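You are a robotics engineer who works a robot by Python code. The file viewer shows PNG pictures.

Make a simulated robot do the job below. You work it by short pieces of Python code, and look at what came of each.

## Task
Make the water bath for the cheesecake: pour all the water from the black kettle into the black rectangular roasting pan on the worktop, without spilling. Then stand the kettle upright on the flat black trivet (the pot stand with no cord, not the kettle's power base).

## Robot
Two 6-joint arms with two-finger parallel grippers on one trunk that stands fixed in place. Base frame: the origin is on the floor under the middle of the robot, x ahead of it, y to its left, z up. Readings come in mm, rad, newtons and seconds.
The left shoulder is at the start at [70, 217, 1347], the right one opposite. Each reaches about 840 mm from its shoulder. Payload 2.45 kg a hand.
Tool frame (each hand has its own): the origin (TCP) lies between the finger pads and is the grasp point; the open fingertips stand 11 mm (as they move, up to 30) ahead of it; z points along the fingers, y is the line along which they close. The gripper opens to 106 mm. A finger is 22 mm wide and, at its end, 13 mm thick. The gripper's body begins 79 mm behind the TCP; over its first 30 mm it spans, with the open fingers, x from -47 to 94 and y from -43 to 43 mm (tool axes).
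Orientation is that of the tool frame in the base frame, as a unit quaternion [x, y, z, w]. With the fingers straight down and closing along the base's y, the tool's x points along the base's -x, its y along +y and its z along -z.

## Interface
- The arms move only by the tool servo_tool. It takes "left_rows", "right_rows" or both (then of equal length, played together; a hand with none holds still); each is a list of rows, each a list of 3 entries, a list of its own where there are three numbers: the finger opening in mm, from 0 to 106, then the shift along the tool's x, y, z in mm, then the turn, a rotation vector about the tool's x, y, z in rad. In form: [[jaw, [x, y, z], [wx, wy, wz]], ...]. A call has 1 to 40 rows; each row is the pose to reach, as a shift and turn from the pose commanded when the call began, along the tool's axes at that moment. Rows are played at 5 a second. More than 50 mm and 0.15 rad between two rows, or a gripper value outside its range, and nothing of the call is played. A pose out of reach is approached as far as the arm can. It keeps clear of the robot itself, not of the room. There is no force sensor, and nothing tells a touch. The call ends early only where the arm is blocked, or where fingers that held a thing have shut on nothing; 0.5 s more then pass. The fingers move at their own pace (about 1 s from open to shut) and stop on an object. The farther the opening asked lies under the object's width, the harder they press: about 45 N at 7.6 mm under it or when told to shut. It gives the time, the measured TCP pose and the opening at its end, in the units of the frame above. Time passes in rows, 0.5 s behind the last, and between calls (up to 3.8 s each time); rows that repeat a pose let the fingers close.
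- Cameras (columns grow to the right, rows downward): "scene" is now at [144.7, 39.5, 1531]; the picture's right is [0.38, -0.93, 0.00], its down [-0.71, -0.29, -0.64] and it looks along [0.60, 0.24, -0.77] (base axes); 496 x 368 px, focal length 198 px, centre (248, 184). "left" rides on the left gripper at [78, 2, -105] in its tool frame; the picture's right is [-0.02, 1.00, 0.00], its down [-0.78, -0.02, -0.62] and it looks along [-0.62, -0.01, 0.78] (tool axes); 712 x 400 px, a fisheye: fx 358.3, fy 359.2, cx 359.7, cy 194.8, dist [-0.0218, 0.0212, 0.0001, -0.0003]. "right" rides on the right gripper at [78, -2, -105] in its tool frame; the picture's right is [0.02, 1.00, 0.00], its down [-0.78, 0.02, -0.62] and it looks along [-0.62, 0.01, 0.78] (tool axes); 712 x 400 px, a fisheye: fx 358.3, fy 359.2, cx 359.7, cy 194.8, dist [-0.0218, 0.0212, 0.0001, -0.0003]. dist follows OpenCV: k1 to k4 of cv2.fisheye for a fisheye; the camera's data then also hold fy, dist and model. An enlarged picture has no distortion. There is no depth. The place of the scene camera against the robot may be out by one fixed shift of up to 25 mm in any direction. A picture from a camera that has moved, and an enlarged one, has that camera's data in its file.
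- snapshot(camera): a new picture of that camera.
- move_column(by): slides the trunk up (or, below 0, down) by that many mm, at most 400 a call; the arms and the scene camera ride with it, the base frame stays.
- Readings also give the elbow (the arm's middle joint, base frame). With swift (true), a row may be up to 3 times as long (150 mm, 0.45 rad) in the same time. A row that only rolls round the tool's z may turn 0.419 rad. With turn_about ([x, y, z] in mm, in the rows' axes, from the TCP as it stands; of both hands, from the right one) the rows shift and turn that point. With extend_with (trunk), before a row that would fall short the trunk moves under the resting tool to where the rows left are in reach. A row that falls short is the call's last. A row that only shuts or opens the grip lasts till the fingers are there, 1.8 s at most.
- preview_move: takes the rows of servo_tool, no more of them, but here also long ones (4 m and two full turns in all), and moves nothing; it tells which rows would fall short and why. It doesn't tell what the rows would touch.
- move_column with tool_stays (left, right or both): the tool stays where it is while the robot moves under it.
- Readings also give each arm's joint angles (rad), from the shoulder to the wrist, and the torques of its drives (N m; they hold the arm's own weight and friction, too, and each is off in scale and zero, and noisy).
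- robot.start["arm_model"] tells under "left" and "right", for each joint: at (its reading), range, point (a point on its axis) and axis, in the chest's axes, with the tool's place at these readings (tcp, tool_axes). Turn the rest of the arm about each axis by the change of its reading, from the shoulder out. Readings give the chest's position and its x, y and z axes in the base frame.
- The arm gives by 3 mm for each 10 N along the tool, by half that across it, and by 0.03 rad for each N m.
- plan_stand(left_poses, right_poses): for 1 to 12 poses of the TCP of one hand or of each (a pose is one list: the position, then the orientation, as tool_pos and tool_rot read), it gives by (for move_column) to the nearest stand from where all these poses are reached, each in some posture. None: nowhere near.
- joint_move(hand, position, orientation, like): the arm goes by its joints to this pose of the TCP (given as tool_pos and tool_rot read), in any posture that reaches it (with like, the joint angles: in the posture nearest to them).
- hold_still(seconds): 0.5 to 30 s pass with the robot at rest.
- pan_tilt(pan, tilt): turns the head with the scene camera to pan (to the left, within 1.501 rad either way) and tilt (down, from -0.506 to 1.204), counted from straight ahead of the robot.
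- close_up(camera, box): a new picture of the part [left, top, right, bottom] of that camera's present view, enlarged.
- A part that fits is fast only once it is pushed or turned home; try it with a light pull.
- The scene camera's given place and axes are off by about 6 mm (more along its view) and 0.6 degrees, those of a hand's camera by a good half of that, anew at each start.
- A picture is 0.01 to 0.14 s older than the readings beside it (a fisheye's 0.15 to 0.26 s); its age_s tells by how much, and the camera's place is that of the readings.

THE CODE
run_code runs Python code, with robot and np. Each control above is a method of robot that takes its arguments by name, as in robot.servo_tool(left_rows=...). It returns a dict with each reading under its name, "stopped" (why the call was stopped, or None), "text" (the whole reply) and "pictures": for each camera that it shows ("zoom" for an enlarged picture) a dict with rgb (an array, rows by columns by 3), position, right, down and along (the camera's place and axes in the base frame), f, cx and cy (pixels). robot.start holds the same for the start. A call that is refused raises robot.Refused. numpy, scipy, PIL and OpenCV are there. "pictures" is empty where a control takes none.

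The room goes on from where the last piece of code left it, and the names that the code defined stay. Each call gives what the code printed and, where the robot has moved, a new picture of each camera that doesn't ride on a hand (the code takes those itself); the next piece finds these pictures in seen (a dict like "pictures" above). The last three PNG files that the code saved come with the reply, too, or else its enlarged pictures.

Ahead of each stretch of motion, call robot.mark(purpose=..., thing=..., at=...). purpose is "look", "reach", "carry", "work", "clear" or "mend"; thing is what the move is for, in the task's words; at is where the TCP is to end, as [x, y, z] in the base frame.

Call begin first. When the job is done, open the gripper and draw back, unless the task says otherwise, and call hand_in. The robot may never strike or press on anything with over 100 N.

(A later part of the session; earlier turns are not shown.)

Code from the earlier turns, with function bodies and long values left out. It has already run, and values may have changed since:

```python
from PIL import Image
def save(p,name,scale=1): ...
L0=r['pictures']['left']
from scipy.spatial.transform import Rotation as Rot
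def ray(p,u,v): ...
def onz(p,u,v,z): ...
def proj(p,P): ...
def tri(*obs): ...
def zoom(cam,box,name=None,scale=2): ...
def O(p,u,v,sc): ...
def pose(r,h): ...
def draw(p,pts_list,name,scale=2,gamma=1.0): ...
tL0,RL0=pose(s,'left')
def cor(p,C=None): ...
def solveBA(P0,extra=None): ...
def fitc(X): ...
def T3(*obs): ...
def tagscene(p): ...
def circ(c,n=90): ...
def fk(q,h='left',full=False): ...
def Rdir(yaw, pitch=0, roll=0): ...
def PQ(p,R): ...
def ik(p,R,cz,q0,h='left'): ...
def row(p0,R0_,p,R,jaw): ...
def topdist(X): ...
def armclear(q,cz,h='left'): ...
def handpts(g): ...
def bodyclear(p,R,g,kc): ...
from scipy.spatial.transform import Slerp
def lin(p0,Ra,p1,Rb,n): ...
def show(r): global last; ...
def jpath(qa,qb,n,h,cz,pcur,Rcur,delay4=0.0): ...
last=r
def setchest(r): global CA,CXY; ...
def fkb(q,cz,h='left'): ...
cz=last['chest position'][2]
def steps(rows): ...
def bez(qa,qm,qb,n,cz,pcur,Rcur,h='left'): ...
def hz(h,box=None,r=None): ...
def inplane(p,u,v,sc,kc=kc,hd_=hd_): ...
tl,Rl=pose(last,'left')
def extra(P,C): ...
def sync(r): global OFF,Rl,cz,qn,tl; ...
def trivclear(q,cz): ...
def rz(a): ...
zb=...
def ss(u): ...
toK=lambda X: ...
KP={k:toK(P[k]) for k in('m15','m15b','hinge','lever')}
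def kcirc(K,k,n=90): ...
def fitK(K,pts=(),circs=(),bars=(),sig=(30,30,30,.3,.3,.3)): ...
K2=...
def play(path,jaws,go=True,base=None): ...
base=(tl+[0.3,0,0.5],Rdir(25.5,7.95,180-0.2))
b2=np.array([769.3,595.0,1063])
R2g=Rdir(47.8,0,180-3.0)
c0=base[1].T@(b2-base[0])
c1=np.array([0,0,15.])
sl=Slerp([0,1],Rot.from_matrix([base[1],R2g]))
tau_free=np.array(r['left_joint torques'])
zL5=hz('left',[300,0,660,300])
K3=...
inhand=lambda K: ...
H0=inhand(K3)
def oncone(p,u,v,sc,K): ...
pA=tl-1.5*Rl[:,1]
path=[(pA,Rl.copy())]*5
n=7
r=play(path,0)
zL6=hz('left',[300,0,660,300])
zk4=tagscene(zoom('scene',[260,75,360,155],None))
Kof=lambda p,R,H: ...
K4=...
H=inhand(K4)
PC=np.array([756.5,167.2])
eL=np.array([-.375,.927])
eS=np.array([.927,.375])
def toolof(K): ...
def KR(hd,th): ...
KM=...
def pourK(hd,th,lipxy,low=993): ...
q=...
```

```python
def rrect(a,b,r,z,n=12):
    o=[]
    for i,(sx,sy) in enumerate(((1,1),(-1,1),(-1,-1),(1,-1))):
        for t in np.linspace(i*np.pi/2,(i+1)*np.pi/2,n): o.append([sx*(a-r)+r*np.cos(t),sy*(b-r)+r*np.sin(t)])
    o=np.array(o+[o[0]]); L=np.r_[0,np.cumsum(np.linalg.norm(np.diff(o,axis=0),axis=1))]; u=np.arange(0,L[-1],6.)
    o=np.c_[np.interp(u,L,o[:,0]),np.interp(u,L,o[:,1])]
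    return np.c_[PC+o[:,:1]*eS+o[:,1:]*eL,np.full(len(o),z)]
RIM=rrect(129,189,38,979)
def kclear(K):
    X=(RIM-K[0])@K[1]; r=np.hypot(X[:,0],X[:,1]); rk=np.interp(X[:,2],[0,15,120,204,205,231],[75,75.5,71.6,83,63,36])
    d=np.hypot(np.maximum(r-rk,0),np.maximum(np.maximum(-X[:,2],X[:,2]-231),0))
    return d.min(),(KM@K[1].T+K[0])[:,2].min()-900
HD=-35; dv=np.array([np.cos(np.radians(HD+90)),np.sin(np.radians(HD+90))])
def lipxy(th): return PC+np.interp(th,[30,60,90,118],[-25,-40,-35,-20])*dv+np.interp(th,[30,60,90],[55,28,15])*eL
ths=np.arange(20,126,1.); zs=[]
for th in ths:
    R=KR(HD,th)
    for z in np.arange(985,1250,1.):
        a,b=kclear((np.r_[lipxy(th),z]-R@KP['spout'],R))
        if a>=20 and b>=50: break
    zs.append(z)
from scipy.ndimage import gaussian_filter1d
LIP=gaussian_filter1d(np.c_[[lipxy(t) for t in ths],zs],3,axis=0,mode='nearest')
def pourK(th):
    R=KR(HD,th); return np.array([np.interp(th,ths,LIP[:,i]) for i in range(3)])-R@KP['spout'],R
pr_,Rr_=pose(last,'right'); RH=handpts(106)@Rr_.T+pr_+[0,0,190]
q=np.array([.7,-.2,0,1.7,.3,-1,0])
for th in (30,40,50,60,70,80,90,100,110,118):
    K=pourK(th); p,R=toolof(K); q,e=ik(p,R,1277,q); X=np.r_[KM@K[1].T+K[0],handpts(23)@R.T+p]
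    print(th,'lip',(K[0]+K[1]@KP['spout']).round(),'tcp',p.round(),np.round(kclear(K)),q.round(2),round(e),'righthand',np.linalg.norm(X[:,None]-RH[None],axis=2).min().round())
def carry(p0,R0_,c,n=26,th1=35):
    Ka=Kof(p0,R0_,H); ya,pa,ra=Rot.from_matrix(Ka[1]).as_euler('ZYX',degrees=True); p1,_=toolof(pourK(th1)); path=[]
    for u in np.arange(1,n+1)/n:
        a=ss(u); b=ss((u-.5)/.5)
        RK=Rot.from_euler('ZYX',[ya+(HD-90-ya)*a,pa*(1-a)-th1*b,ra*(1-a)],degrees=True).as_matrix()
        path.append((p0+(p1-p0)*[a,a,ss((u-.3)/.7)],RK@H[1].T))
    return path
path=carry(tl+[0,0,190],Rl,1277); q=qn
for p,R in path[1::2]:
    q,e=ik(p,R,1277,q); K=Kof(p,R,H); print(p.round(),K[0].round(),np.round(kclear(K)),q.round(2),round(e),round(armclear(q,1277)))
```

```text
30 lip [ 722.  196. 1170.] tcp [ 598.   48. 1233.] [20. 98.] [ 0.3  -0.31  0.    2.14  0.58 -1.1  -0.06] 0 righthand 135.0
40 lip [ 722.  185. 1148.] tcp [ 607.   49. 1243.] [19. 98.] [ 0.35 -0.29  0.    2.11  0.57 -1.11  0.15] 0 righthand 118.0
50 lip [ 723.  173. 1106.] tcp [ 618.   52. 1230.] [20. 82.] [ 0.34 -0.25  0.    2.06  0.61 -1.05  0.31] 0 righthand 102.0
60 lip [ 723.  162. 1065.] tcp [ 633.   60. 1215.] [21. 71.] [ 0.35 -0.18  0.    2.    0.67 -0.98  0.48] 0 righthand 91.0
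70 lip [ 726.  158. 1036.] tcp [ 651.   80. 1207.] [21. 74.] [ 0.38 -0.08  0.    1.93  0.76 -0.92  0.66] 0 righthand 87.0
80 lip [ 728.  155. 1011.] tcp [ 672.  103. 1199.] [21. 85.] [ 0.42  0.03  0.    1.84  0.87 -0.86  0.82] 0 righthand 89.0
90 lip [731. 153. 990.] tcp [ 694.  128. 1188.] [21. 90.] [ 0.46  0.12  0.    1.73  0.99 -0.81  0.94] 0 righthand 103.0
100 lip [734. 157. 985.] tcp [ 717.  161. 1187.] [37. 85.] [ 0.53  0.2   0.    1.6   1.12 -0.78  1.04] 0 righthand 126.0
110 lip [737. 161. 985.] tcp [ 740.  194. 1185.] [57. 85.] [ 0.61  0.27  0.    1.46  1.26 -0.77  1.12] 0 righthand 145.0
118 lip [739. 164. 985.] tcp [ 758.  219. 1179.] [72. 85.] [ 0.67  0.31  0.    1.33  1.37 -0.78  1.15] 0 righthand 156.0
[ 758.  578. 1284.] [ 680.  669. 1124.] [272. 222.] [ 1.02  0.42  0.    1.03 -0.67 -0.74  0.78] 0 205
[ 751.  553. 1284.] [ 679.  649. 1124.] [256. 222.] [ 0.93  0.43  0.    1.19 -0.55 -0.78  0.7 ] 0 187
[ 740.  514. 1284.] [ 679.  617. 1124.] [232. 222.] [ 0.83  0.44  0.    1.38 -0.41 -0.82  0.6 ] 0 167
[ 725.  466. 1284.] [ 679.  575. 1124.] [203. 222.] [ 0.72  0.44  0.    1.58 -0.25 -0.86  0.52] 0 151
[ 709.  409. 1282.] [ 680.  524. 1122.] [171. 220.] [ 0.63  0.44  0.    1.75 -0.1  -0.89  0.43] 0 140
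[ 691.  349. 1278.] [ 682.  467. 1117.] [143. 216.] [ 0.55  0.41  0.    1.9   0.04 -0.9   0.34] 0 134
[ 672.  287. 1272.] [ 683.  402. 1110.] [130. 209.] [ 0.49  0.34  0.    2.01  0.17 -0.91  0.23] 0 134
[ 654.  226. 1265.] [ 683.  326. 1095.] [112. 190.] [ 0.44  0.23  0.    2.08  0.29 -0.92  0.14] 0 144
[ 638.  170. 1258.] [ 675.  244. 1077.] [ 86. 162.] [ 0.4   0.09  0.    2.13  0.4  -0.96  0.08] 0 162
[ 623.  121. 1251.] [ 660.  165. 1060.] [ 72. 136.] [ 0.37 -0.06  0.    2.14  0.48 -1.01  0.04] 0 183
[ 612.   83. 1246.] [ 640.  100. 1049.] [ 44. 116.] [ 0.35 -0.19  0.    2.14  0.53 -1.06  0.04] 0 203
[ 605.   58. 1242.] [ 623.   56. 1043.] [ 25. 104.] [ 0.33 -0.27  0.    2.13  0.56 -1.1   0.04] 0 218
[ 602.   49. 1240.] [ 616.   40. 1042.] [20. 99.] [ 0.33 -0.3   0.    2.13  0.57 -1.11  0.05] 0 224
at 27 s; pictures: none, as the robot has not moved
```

```python
pst=toolof(pourK(35))[0]
robot.mark(purpose='carry',thing='black kettle to the roasting pan',at=pst.round().tolist())
r=robot.move_column(by=190); show(r)
r=robot.pan_tilt(pan=0.3,tilt=0.65); show(r); sync(r)
path=carry(tl,Rl,cz)
r=play(path,0)
def sz(box): return tagscene(zoom('scene',box,None))
def boxat(p,X,w,h=None):
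    u,v=proj(p,X)[0]; h=h or w; Hh,W=p['rgb'].shape[:2]
    return [int(max(0,u-w)),int(max(0,v-h)),int(min(W,u+w)),int(min(Hh,v+h))]
def views(tag,ov=False):
    global SS,RR,za,zb,zc
    SS=tagscene(robot.snapshot(camera='scene')['pictures']['scene']); RR=hz('right')
    K=Kof(tl,Rl,H); o=[RIM,np.r_[kcirc(K,'base'),kcirc(K,'lid')],[K[0]+K[1]@KP['spout']]] if ov else []
    print('tilt',np.degrees(np.arccos(K[1][2,2])).round(1),'lip',(K[0]+K[1]@KP['spout']).round(),'clear',np.round(kclear(K)))
    za=sz(boxat(SS,np.r_[PC,990],66,49)); draw(cor(za),o,tag+'a.png',2.5,0.55)
    zb=hz('right',boxat(RR,np.r_[PC-[30,0],1000],120)); draw(cor(zb),o,tag+'b.png',1.5,0.55)
    Image.open(tag+'b.png').rotate(180).save(tag+'b.png')
    zc=hz('left'); draw(cor(zc),[np.array([K[0]+K[1]@KP[k] for k in('m15','m15b','m10','L10','L15','wc')])],tag+'c.png',1.5,0.6)
views('v1',True)
```

```text
t 29.7 stopped None pos [ 762.8  587.  1284.6] ypr [48.02  0.49  0.3 ] gap 23.3 q [1.051, 0.419, 0.0, 0.965, -0.728, -0.728, 0.813] tau [27.27, 6.94, -0.06, 16.24, -3.22, 3.3, -1.62] elbow [321.3, 338.3, 1169.2] chest [7.7, 3.6, 1278.0]
t 31.2 stopped None pos [ 760.5  586.6 1283. ] ypr [47.98  0.26  0.21] gap 23.3 q [1.047, 0.419, 0.0, 0.969, -0.731, -0.726, 0.819] tau [26.94, 7.06, -0.07, 15.89, -3.26, 3.32, -1.58] elbow [318.0, 339.0, 1169.7] chest [7.3, 3.6, 1278.1]
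steps (np.float64(32.4), 0.099) left hand would fall short: row 23, 24, 25, 26 (row 23: the arm would meet the robot's body; short by 16.0 mm and 0.07 rad; the last pose is in reach with the trunk moved by -150.0 mm; with extend_with the robot looks for a place from which the rows are in reach)
tilt 2.4 lip [ 624.  728. 1332.] clear [279. 222.]
at 31 s; pictures: scene, v1a.png, v1b.png, v1c.png
```

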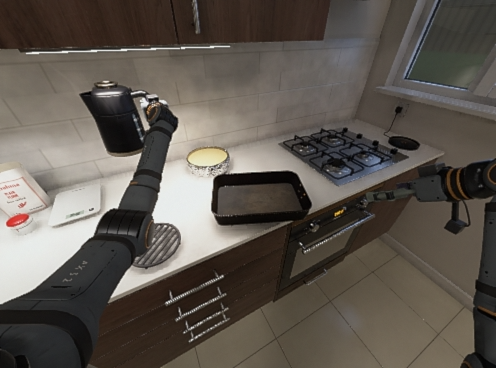

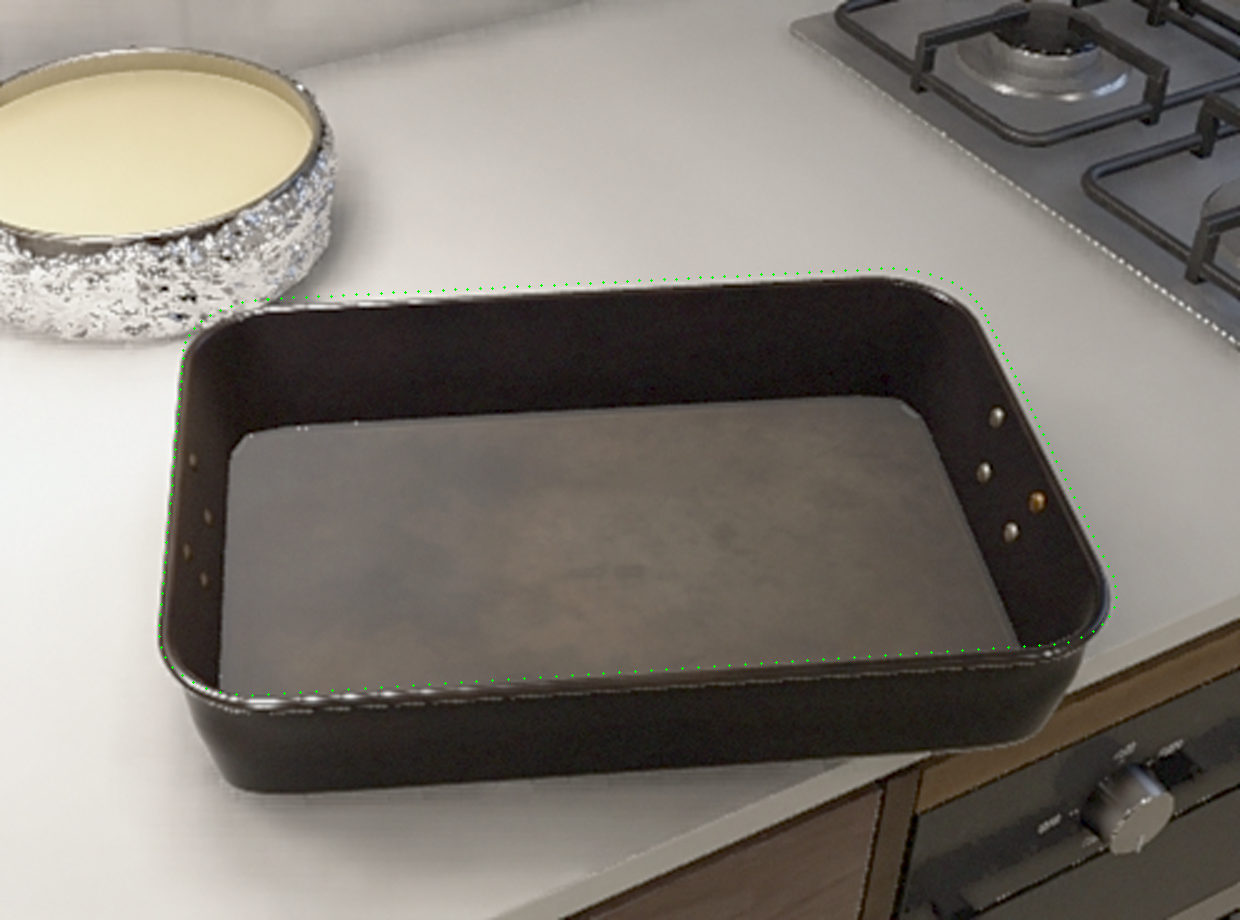

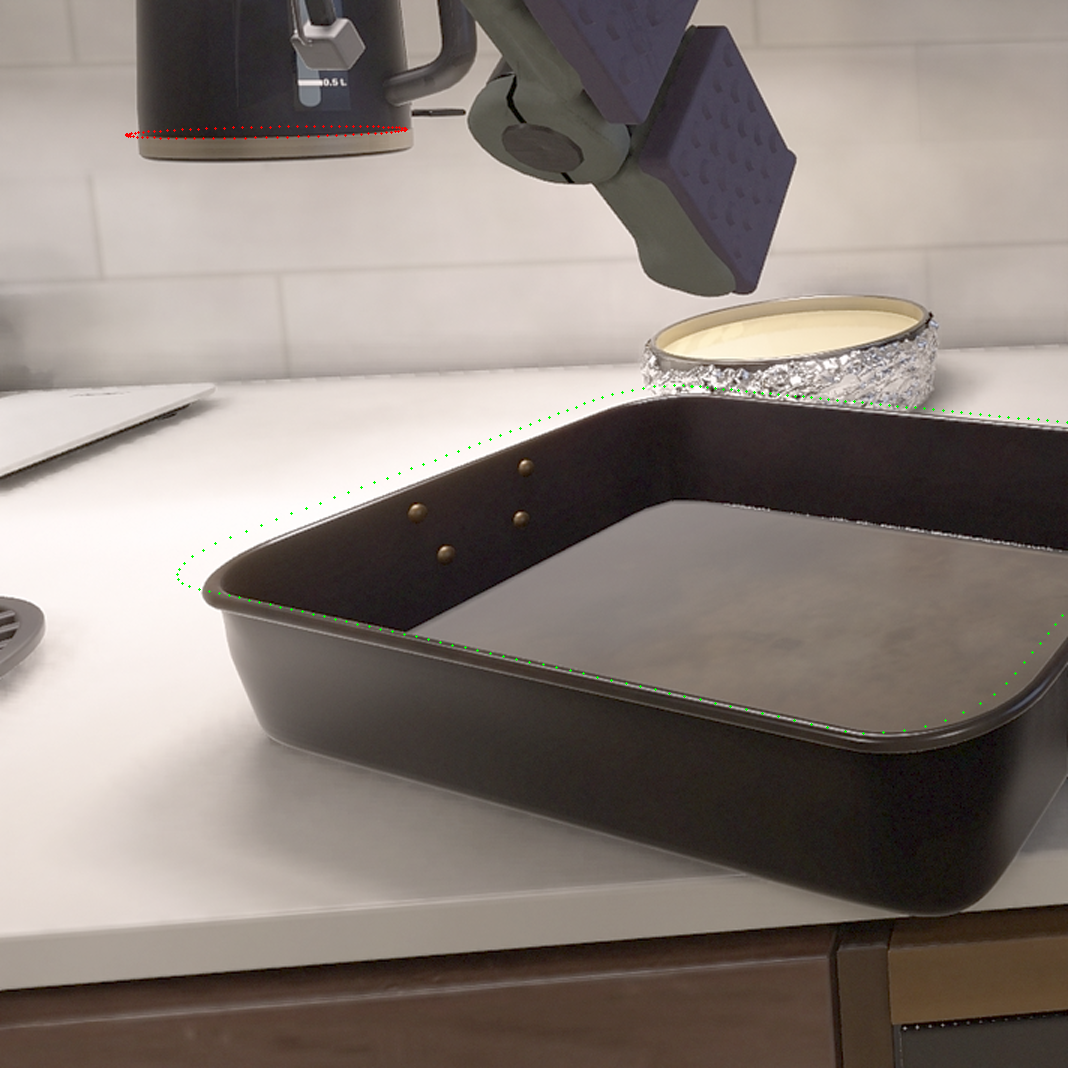

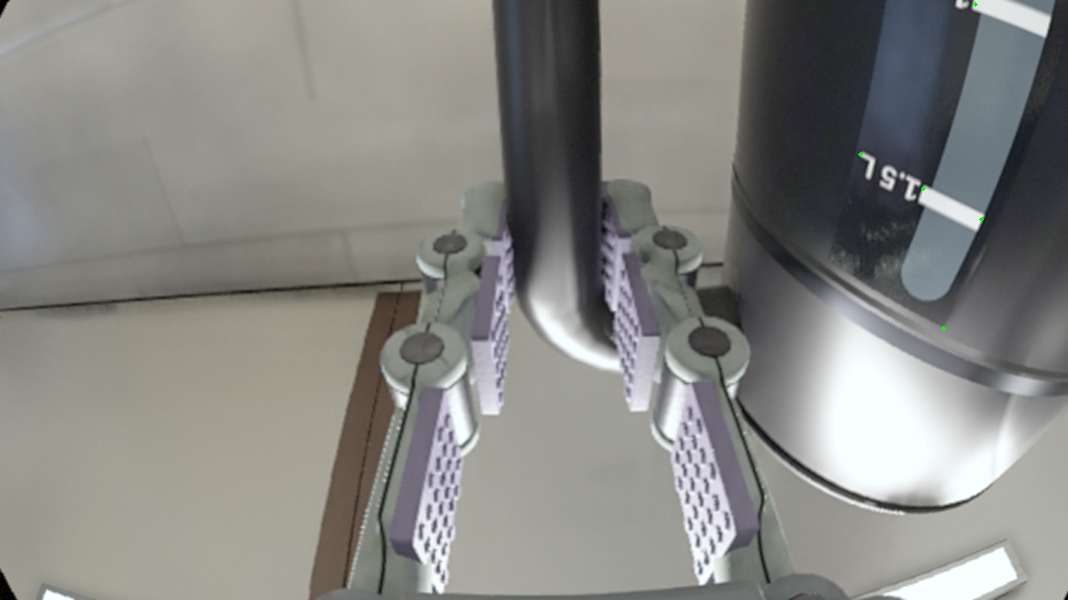

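```python
def mkpour(hd,tab):
    global HD,LIP
    HD=hd; tab=np.array(tab,float); o=[]
    for th in ths:
        xy=PC+np.interp(th,tab[:,0],tab[:,1])*eS+np.interp(th,tab[:,0],tab[:,2])*eL; R=KR(HD,th)
        for z in np.arange(985,1250,1.):
            a,b=kclear((np.r_[xy,z]-R@KP['spout'],R))
            if a>=22 and b>=75: break
        o.append(np.r_[xy,z])
    LIP=gaussian_filter1d(np.array(o),3,axis=0,mode='nearest')
mkpour(-40,[(30,0,75),(50,-18,48),(60,-25,32),(75,-27,15),(90,-25,5),(118,-15,5)])
sync(last); q=np.array([.7,-.2,0,1.7,.3,-1,0])
for th in (35,45,50,60,70,80,90,100,110,118):
    K=pourK(th); p,R=toolof(K); q,e=ik(p,R,cz,q); X=np.r_[KM@K[1].T+K[0],handpts(23)@R.T+p]
    print(th,'lip',(K[0]+K[1]@KP['spout']).round(),'tcp',p.round(),np.round(kclear(K)),q.round(2),round(e),'righthand',np.linalg.norm(X[:,None]-RH[None],axis=2).min().round())
path=carry(tl,Rl,cz,26,40)
play(path+[toolof(pourK(t)) for t in range(46,119,6)],0,go=False)
print([int(kclear(Kof(p,R,H))[0]) for p,R in path])
for hd in (25,30,35,40):
    p,R=toolof((np.array([450,458,918.]),KR(hd,0)))
    print(hd); play([(p+[0,0,100],R),(p,R),(p-30*R[:,2],R),(p-50*R[:,2],R),(p-65*R[:,2],R)],0,go=False)
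```

```text
35 lip [ 727.  229. 1161.] tcp [ 595.   97. 1241.] [ 22. 100.] [ 0.35  0.12  0.    2.12  0.91 -1.02  0.21] 0 righthand 174.0
45 lip [ 723.  213. 1135.] tcp [ 602.   94. 1245.] [21. 97.] [ 0.38  0.09  0.    2.09  0.9  -1.03  0.37] 0 righthand 146.0
50 lip [ 722.  205. 1111.] tcp [ 608.   93. 1236.] [22. 87.] [ 0.37  0.08  0.    2.07  0.91 -1.01  0.43] 0 righthand 138.0
60 lip [ 722.  188. 1070.] tcp [ 623.   95. 1220.] [24. 76.] [ 0.37  0.08  0.    2.    0.94 -0.97  0.54] 0 righthand 122.0
70 lip [ 724.  177. 1038.] tcp [ 643.  105. 1209.] [23. 77.] [ 0.4   0.11  0.    1.91  1.   -0.92  0.66] 0 righthand 111.0
80 lip [ 728.  168. 1013.] tcp [ 667.  121. 1200.] [23. 86.] [ 0.44  0.16  0.    1.8   1.08 -0.88  0.77] 0 righthand 106.0
90 lip [731. 163. 992.] tcp [ 692.  142. 1189.] [23. 92.] [ 0.5   0.21  0.    1.67  1.19 -0.85  0.85] 0 righthand 113.0
100 lip [735. 164. 985.] tcp [ 718.  169. 1187.] [37. 85.] [ 0.57  0.26  0.    1.52  1.3  -0.84  0.93] 0 righthand 129.0
110 lip [738. 165. 985.] tcp [ 744.  197. 1185.] [57. 85.] [ 0.66  0.29  0.    1.35  1.41 -0.85  0.99] 0 righthand 145.0
118 lip [740. 166. 985.] tcp [ 764.  219. 1179.] [72. 85.] [ 0.74  0.31  0.    1.2   1.49 -0.87  1.02] 0 righthand 157.0
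steps (np.float64(29.9), 0.109) every row is in reach
[277, 274, 268, 259, 249, 237, 224, 210, 195, 179, 164, 150, 139, 131, 125, 114, 98, 82, 75, 75, 60, 46, 34, 26, 22, 21]
25
steps (np.float64(380.0), 0.418) left hand would fall short: row 1 (row 1: joint 3 at its end (1 is at the shoulder); short by 16.0 mm and 0.017 rad; another posture of the arm reaches the last pose; with extend_with the robot looks for a place from which the rows are in reach)
30
steps (np.float64(371.0), 0.332) every row is in reach
35
steps (np.float64(361.7), 0.245) left hand would fall short: row 5 (row 5: the arm would meet the robot's body; short by 15.0 mm and 0.0 rad; the last pose is in reach with the trunk moved by 100.0 mm; with extend_with the robot looks for a place from which the rows are in reach)
40
steps (np.float64(352.3), 0.16) left hand would fall short: row 4, 5 (row 4: the arm would meet the robot's body; short by 14.0 mm and 0.0 rad; the last pose is in reach with the trunk moved by 150.0 mm; with extend_with the robot looks for a place from which the rows are in reach)
at 31 s; pictures: scene
```

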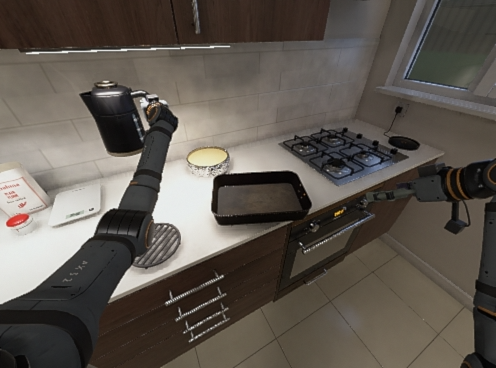

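```python
robot.mark(purpose='carry',thing='black kettle to the roasting pan',at=path[-1][0].round().tolist())
r=play(path,0)
views('v2',True)
```

```text
steps (np.float64(29.9), 0.109) every row is in reach
t 37.3 stopped None pos [ 598.7   92.6 1247.5] ypr [-40.54   0.05 -42.  ] gap 22.7 q [0.374, 0.106, 0.0, 2.107, 0.901, -1.042, 0.298] tau [19.15, -2.27, -0.01, 12.97, 1.47, 4.33, -0.4] elbow [206.0, 244.3, 1014.5] chest [6.5, 0.9, 1277.6]
err [ 0.5 -2.2  1. ] [ 0.011  0.011 -0.002]
tilt 39.9 lip [ 725.  219. 1152.] clear [ 22. 102.]
at 37 s; pictures: scene, v2a.png, v2b.png, v2c.png
```

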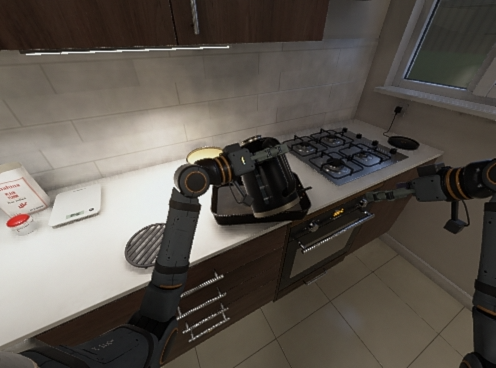

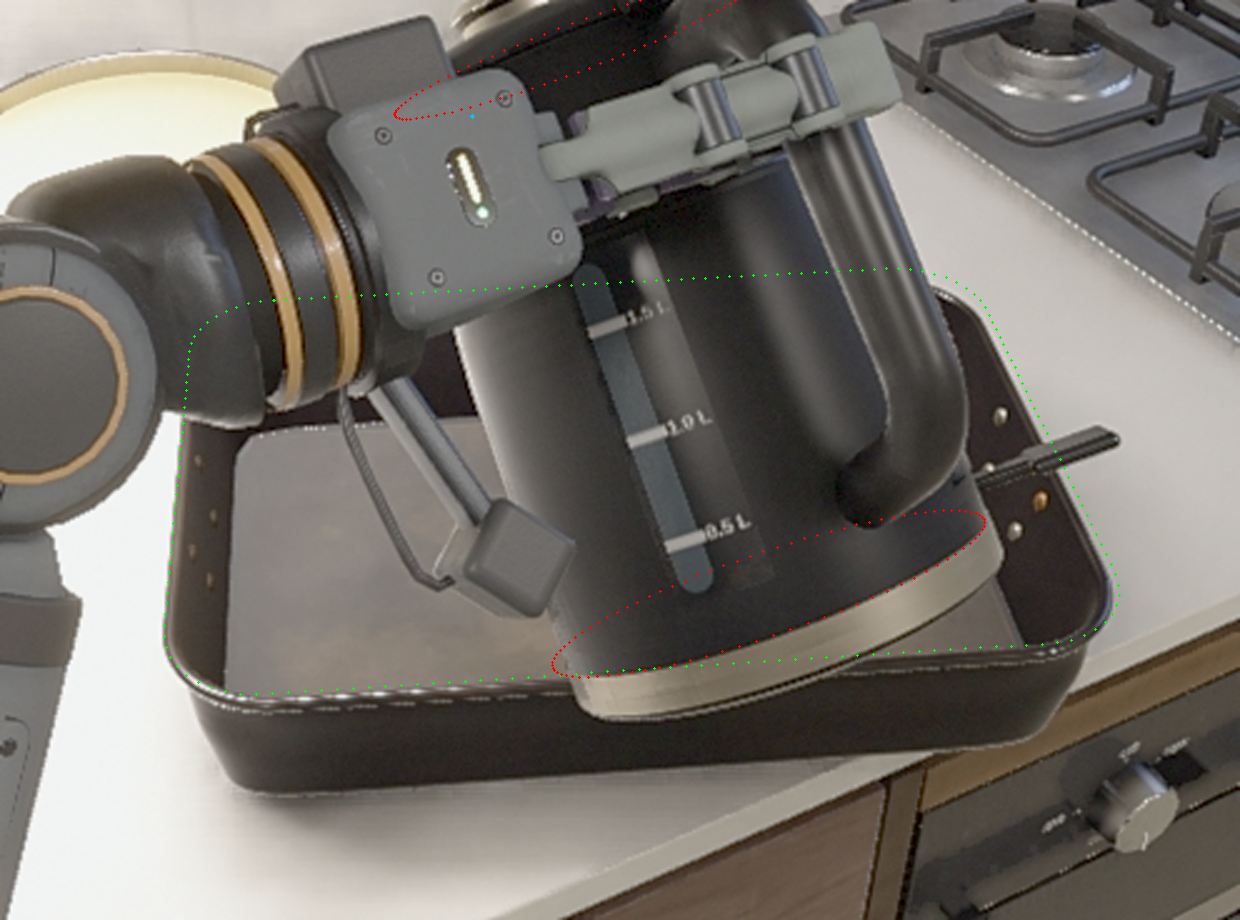

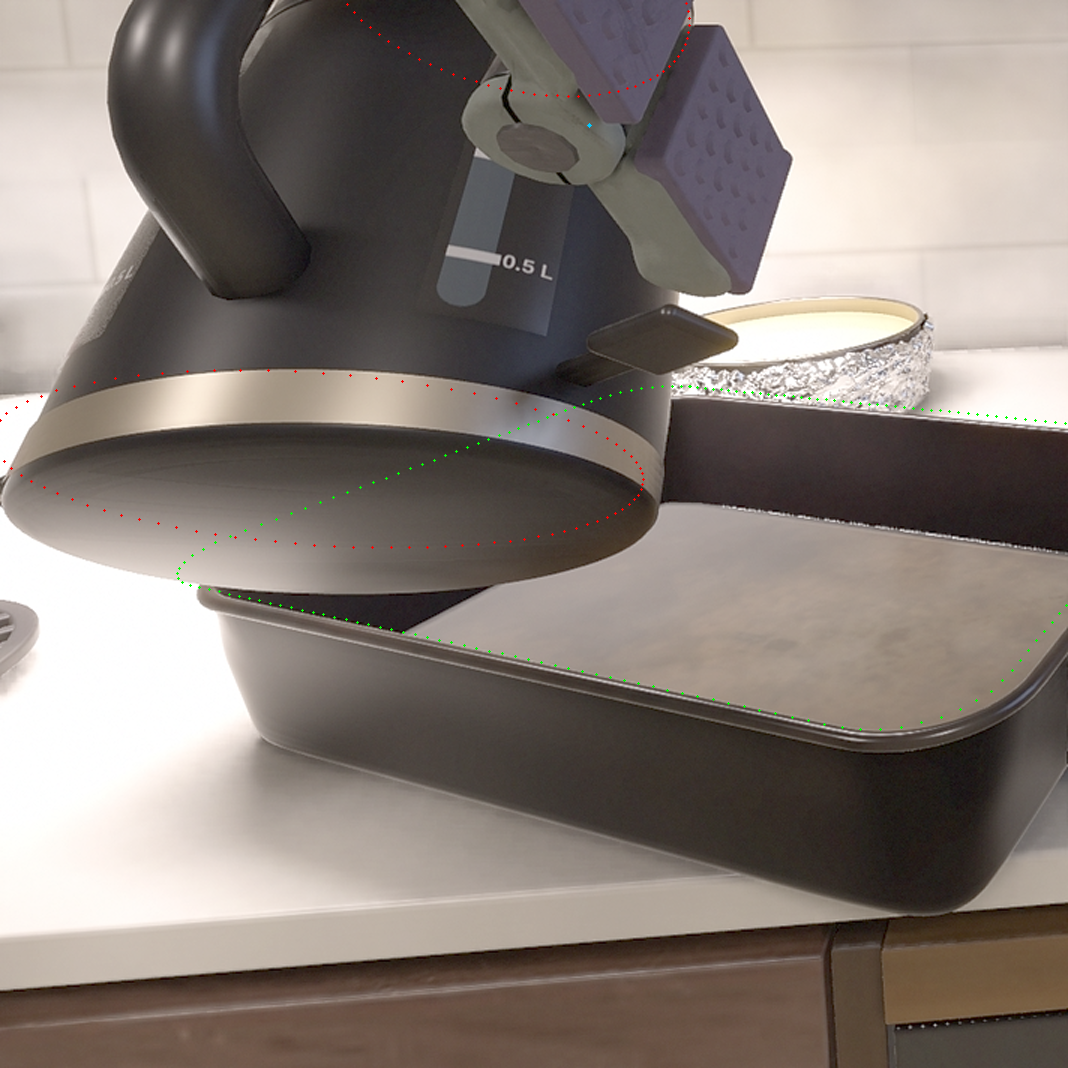

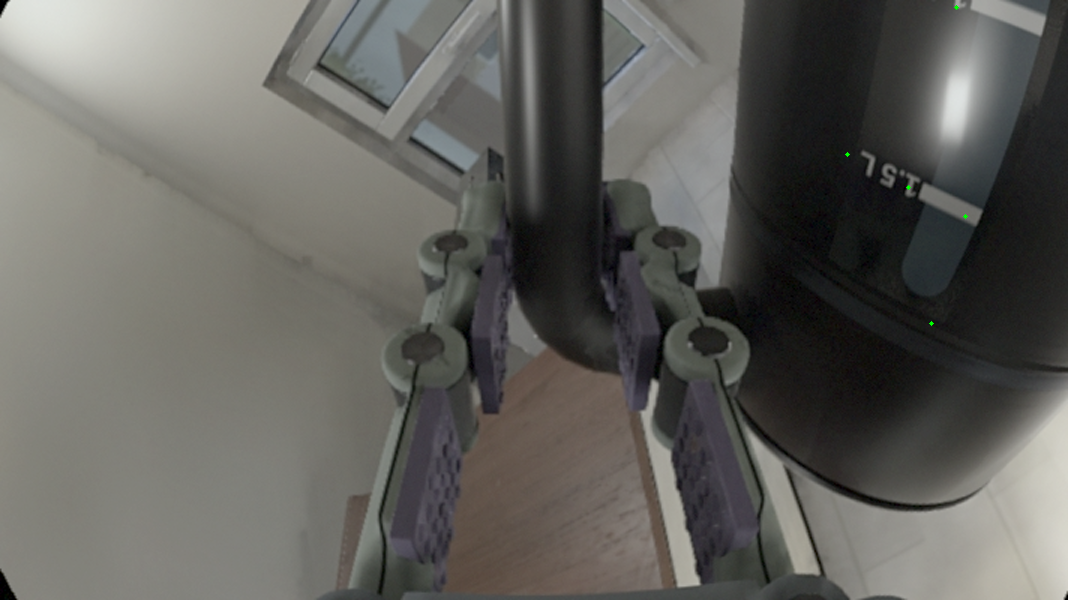

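```python
camT=RL0.T@(L0['position']-tL0); camR=RL0.T@np.c_[L0['right'],L0['down'],L0['along']]
def poseof(p):
    R=Rot.from_matrix(np.c_[p['right'],p['down'],p['along']]@camR.T).as_matrix(); return p['position']-R@camT,R
b=poseof(zc); print(b[0]-tl,Rot.from_matrix(b[1]@Rl.T).as_rotvec())
tt=[40]
while tt[-1]<70: tt.append(min(70,tt[-1]+0.2*np.interp(tt[-1],[40,43,50,57],[4,8,8,3])))
path=[toolof(pourK(t)) for t in tt[1:]]; print(len(path))
robot.mark(purpose='work',thing='pour the water from the black kettle into the roasting pan',at=toolof(pourK(115))[0].round().tolist())
r=play(path,0,base=b)
views('v3')
```

```text
[-2.867  1.857 -1.055] [ 0.003 -0.    -0.002]
36
steps (np.float64(3.9), 0.028) every row is in reach
t 45.0 stopped None pos [ 645.5  102.9 1209.4] ypr [-39.66  -1.87 -71.89] gap 22.6 q [0.389, 0.113, 0.0, 1.899, 1.021, -0.894, 0.628] tau [21.05, -2.58, -0.04, 14.47, 2.39, 4.02, 0.58] elbow [207.0, 250.9, 1017.8] chest [6.8, 0.6, 1277.6]
err [ 2.2 -2.3  0.3] [-0.008 -0.015  0.005]
tilt 69.8 lip [ 729.  173. 1039.] clear [22. 77.]
at 48 s; pictures: scene, v3a.png, v3b.png, v3c.png
```

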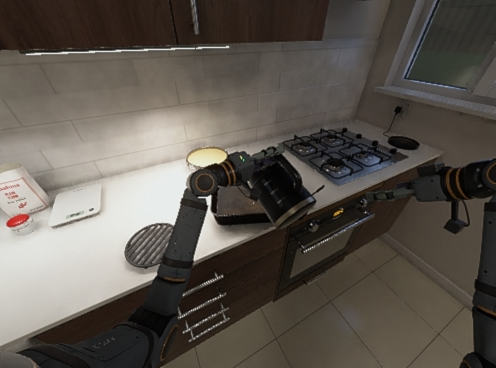

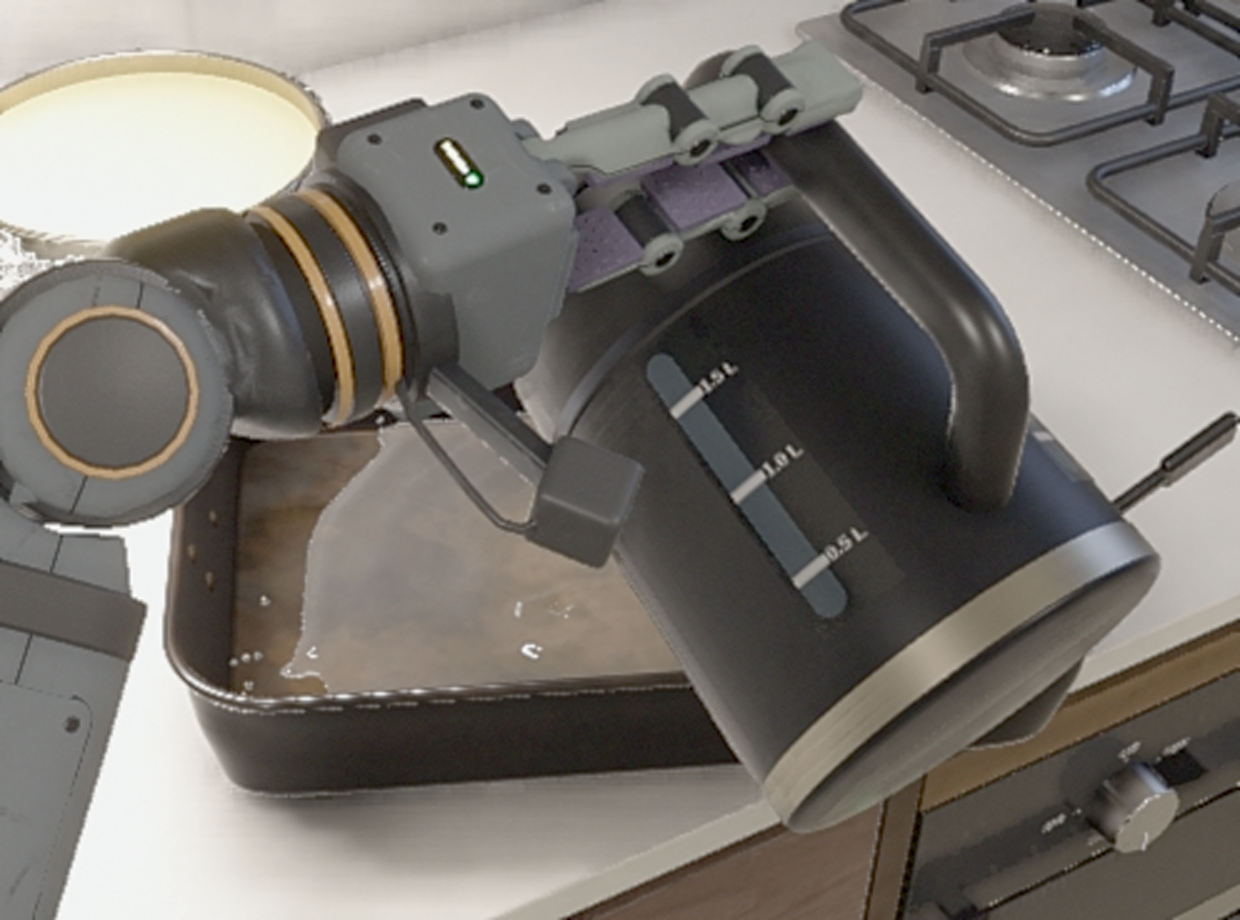

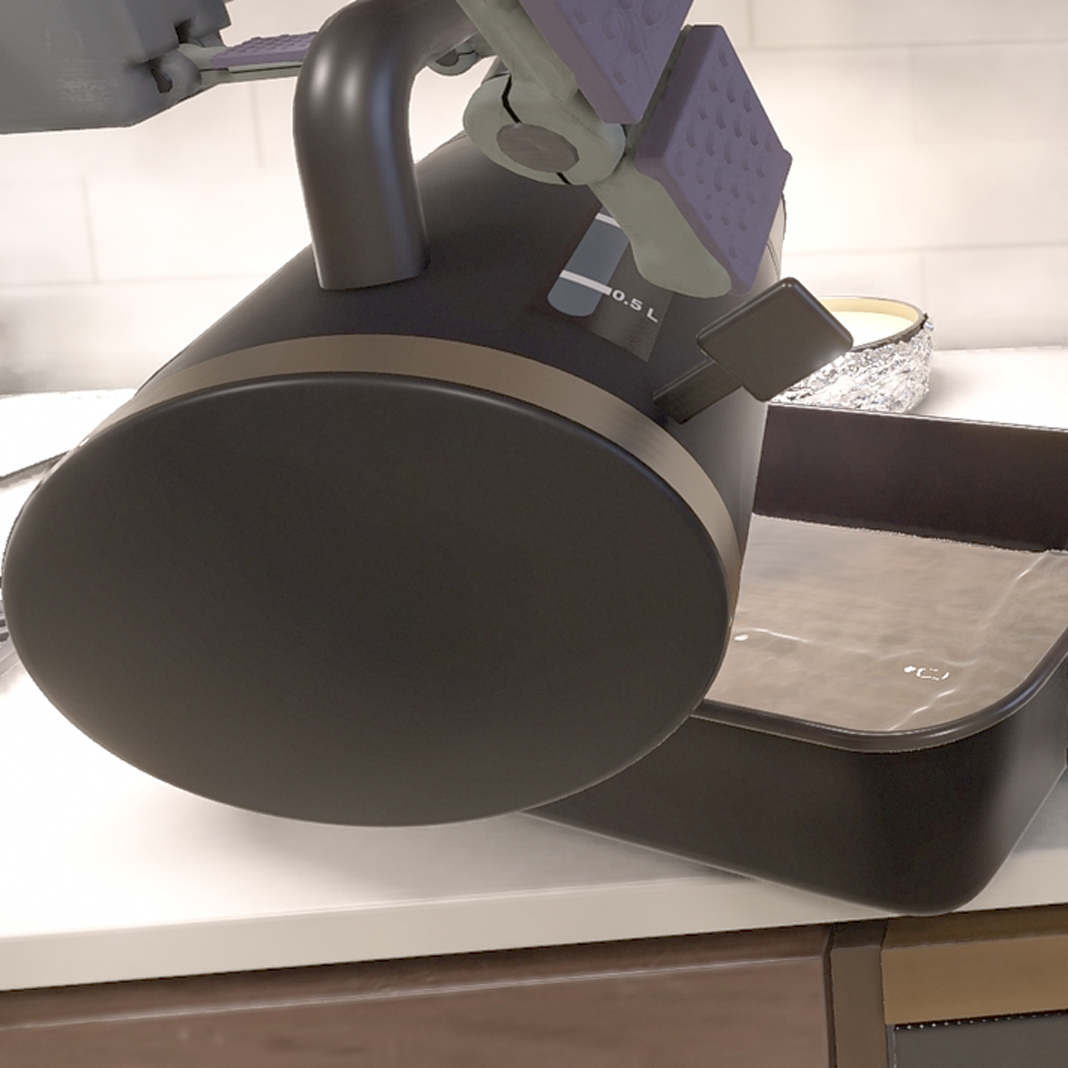

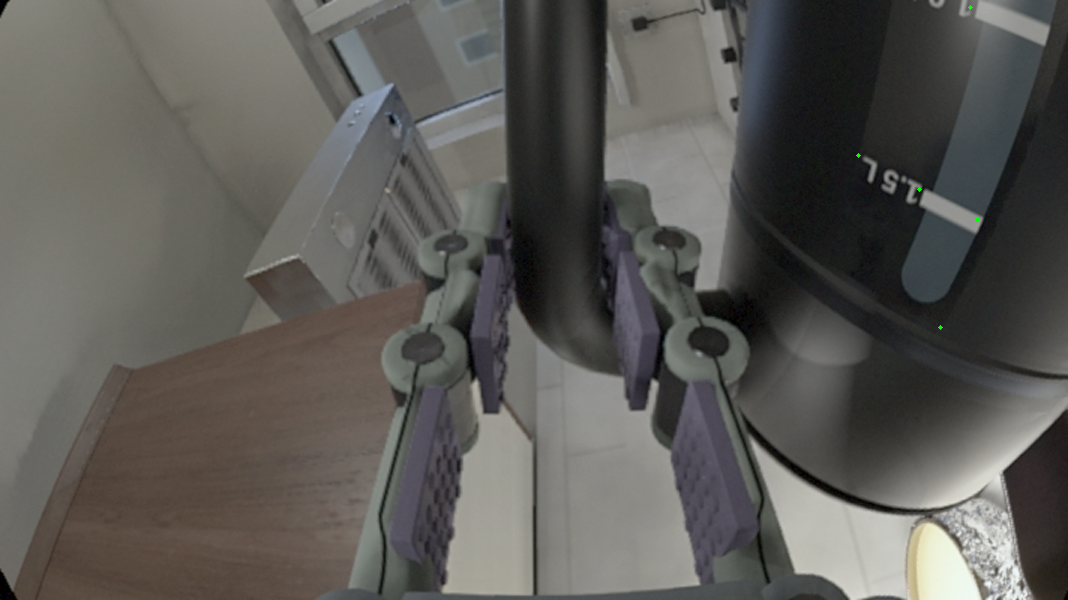

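```python
b=poseof(zc); K=Kof(*b,H)
sw,e=T3((za,1230,420,2.5),(zb,(1068-822),(1068-312),1.5)); swK=K[1].T@(sw-K[0]); print('switch',swK,e)
dmin=min(np.linalg.norm(RH-(pourK(t)[0]+pourK(t)[1]@swK),axis=1).min() for t in range(70,120,3)); print(dmin)
if dmin>50:
    path=[toolof(pourK(t)) for t in np.linspace(70,92,41)[1:]]
    r=play(path,0,base=b)
    zmid=sz(boxat(SS,np.r_[PC,990],66,49)); lmid=hz('left')
    tt=[92]
    while tt[-1]<115: tt.append(min(115,tt[-1]+0.2*np.interp(tt[-1],[92,98,104,112,115],[3,4,7,7,3])))
    path=[toolof(pourK(t)) for t in tt[1:]]
    r=play(path,0)
    views('v4')
```

```text
switch [ 58.122 110.143  31.178] [1.6, 1.6]
104.21571416638574
steps (np.float64(2.8), 0.018) every row is in reach
t 60.6 stopped None pos [ 697.5  146.1 1187.8] ypr [-39.44  -1.   -94.33] gap 22.7 q [0.506, 0.222, 0.0, 1.634, 1.227, -0.834, 0.853] tau [20.74, 0.68, 0.06, 12.54, 2.51, 2.71, 0.88] elbow [235.9, 282.5, 1039.6] chest [6.3, 0.8, 1277.6]
err [ 0.1 -0.7  0.2] [-0.005  0.001  0.003]
steps (np.float64(5.4), 0.024) every row is in reach
t 66.3 stopped None pos [ 756.9  212.  1181.9] ypr [ -39.47   -0.66 -116.99] gap 22.7 q [0.714, 0.314, 0.0, 1.243, 1.482, -0.862, 0.99] tau [22.85, 1.72, -0.02, 11.87, 2.84, 1.93, 1.06] elbow [278.5, 306.9, 1082.3] chest [6.4, 1.1, 1277.6]
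err [0.2 0.8 0.2] [ 0.001 -0.002 -0.003]
tilt 114.9 lip [740. 167. 985.] clear [67. 85.]
at 66 s; pictures: scene, v4a.png, v4b.png, v4c.png
```

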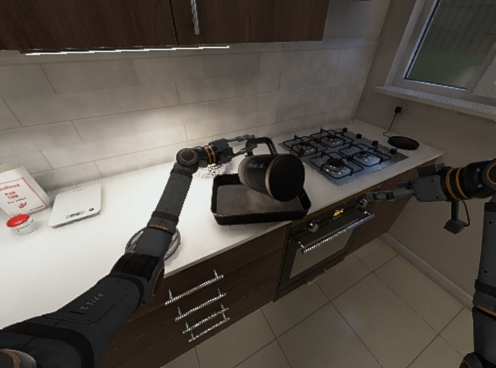

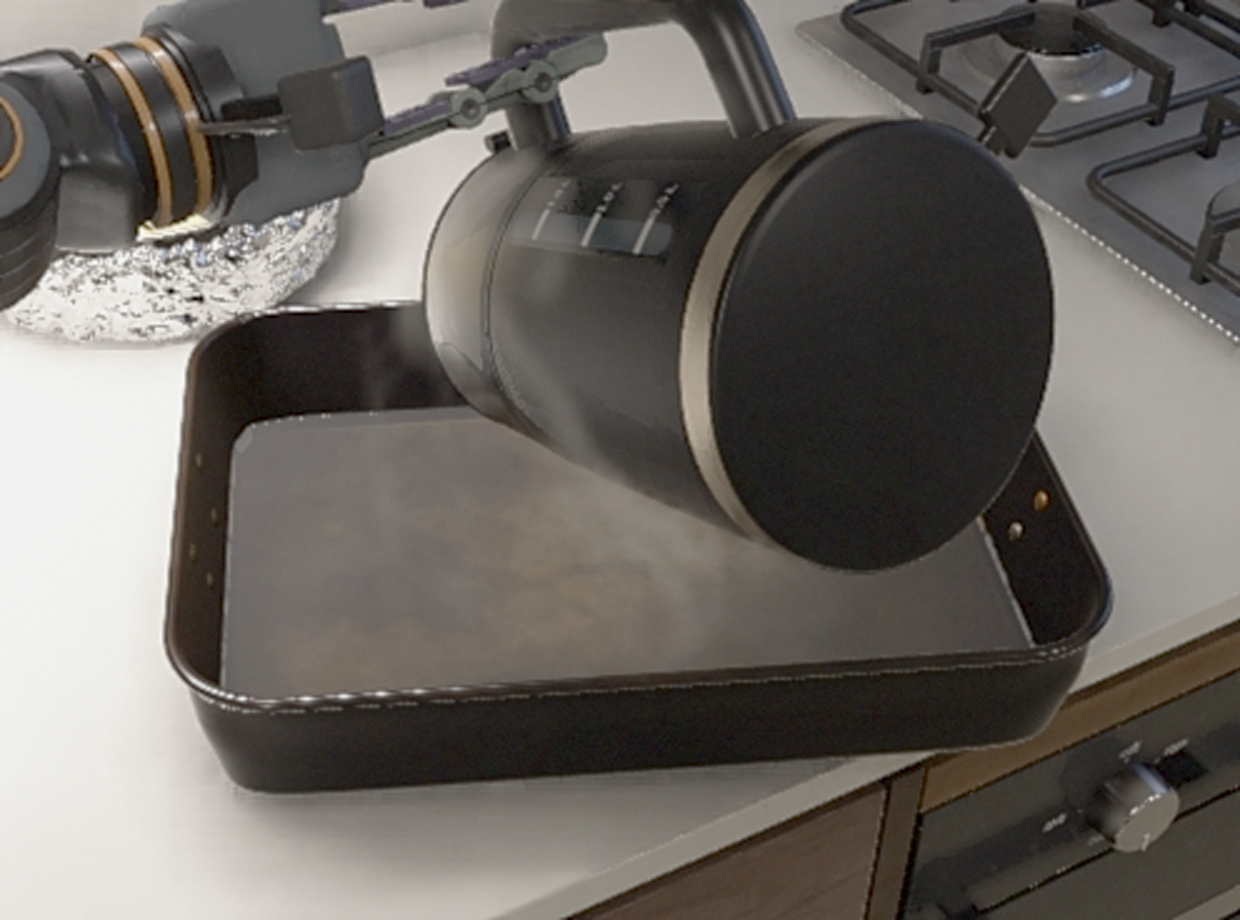

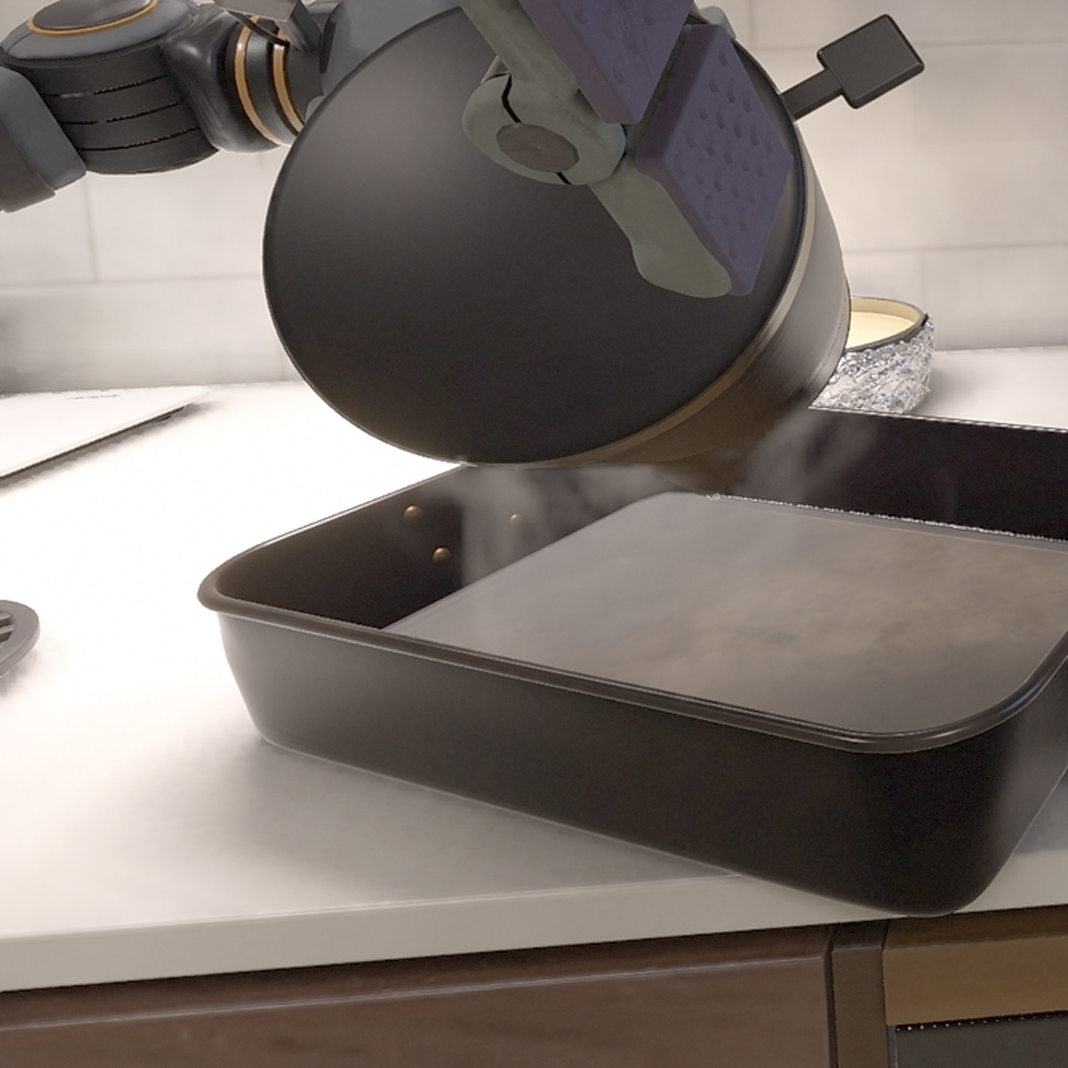

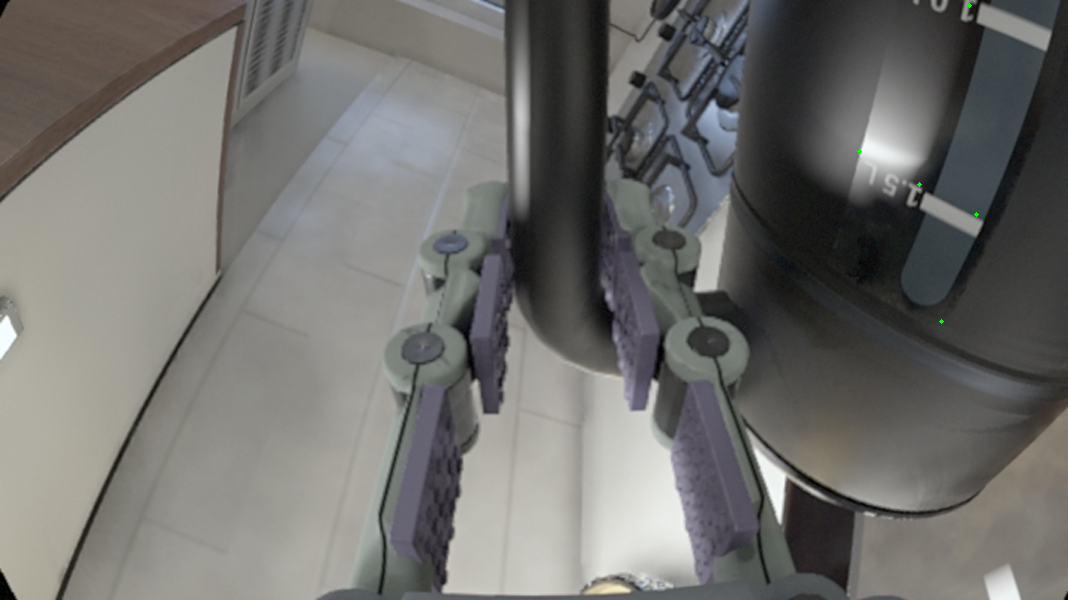

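```python
from scipy.interpolate import CubicSpline, PchipInterpolator
b=poseof(hz('left')); K=Kof(*b,H)
zs_=hz('right',boxat(cor(RR),K[0]+K[1]@KP['spout']-[0,0,25],55)); draw(zs_,[],'sp.png',1.5,0.45); Image.open('sp.png').rotate(180).save('sp.png')
TC=np.array([450,458.]); HP=30
def back(n=40):
    ph,_=toolof((np.r_[TC,918+22],KR(HP,0)))
    keys=[(0,*b[0],-39.5,114.9),(.24,*(toolof(pourK(82))[0]+[0,10,18]),-40,82),(.45,605,135,1248,-33,45),(.66,535,255,1222,-2,12),(.84,498,338,1150,25,1),(1,*ph,HP,0)]
    keys=np.array(keys,float); cs=CubicSpline(keys[:,0],keys[:,1:],bc_type='clamped')
    return [(v[:3],KR(v[3],max(v[4],0))@H[1].T) for v in cs(np.arange(1,n+1)/n)]
path=back(); q=qn
for p,R in path[1::2]:
    q,e=ik(p,R,cz,q); K=Kof(p,R,H); lip=K[0]+K[1]@KP['spout']
    X=np.r_[handpts(23)@R.T+p,np.array([swK,[130,0,80],[116,0,52],[75,0,36]])@K[1].T+K[0]]
    print(p.round(),'tilt',np.degrees(np.arccos(min(1,K[1][2,2]))).round(),'lip fe',((lip[:2]-PC)@eS).round(),((lip[:2]-PC)@eL).round(),np.round(kclear(K)),np.linalg.norm(X[:,None]-RIM[None],axis=2).min().round(),q.round(2),round(e),round(armclear(q,cz)))
play(path,0,go=False,base=b)
```

```text
[ 749.  208. 1185.] tilt 113.0 lip fe -17.0 8.0 [64. 87.] 147.0 [ 0.68  0.31  0.    1.31  1.45 -0.85  1.01] 0 136
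[ 734.  192. 1191.] tilt 107.0 lip fe -20.0 9.0 [56. 89.] 155.0 [ 0.63  0.3   0.    1.42  1.38 -0.84  0.99] 0 132
[ 713.  171. 1199.] tilt 99.0 lip fe -23.0 10.0 [47. 97.] 169.0 [ 0.57  0.28  0.    1.55  1.3  -0.85  0.95] 0 131
[ 690.  150. 1208.] tilt 90.0 lip fe -23.0 15.0 [ 41. 111.] 172.0 [ 0.52  0.25  0.    1.68  1.2  -0.86  0.89] 0 132
[ 668.  132. 1218.] tilt 80.0 lip fe -22.0 21.0 [ 39. 105.] 162.0 [ 0.48  0.21  0.    1.8   1.11 -0.89  0.81] 0 137
[ 650.  120. 1228.] tilt 71.0 lip fe -17.0 32.0 [38. 97.] 155.0 [ 0.45  0.19  0.    1.89  1.04 -0.92  0.72] 0 143
[ 634.  117. 1237.] tilt 62.0 lip fe -12.0 48.0 [32. 95.] 148.0 [ 0.42  0.18  0.    1.97  0.98 -0.94  0.64] 0 147
[ 620.  122. 1244.] tilt 54.0 lip fe -7.0 74.0 [22. 96.] 142.0 [ 0.39  0.2   0.    2.05  0.92 -0.94  0.57] 0 148
[ 605.  135. 1248.] tilt 45.0 lip fe -5.0 111.0 [ 20. 100.] 136.0 [ 0.34  0.25  0.    2.14  0.85 -0.92  0.53] 0 148
[ 589.  157. 1248.] tilt 36.0 lip fe -9.0 160.0 [ 29. 106.] 133.0 [ 0.27  0.35  0.    2.24  0.74 -0.87  0.54] 0 145
[ 571.  185. 1245.] tilt 28.0 lip fe -21.0 218.0 [ 38. 113.] 133.0 [ 0.18  0.51  0.    2.34  0.57 -0.8   0.65] 0 145
[ 554.  217. 1237.] tilt 20.0 lip fe -42.0 277.0 [ 43. 120.] 129.0 [ 0.06  0.72  0.    2.42  0.3  -0.75  0.91] 0 154
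[ 538.  249. 1225.] tilt 13.0 lip fe -69.0 332.0 [ 59. 124.] 117.0 [-0.07  0.96  0.    2.49 -0.04 -0.8   1.25] 0 185
[ 524.  279. 1209.] tilt 8.0 lip fe -100.0 379.0 [ 63. 122.] 92.0 [-0.18  1.03  0.    2.51 -0.25 -0.92  1.37] 3 200
[ 512.  305. 1189.] tilt 4.0 lip fe -129.0 415.0 [ 77. 113.] 95.0 [-0.23  0.85  0.    2.51 -0.4  -0.99  1.22] 5 186
[ 503.  326. 1168.] tilt 2.0 lip fe -155.0 441.0 [100.  99.] 106.0 [-0.28  0.69  0.    2.51 -0.53 -1.02  1.12] 0 182
[ 497.  340. 1146.] tilt 1.0 lip fe -173.0 457.0 [120.  81.] 104.0 [-0.31  0.51  0.    2.47 -0.67 -0.97  1.04] 0 188
[ 494.  348. 1124.] tilt 0.0 lip fe -182.0 464.0 [131.  61.] 102.0 [-0.34  0.4   0.    2.42 -0.77 -0.91  1.03] 0 196
[ 493.  350. 1109.] tilt 0.0 lip fe -186.0 466.0 [135.  46.] 98.0 [-0.36  0.35  0.    2.39 -0.84 -0.86  1.05] 0 199
[ 493.  351. 1102.] tilt 0.0 lip fe -187.0 467.0 [136.  40.] 95.0 [-0.36  0.33  0.    2.37 -0.86 -0.84  1.07] 0 196
steps (np.float64(19.0), 0.098) every row is in reach
at 66 s; pictures: scene, sp.png
```

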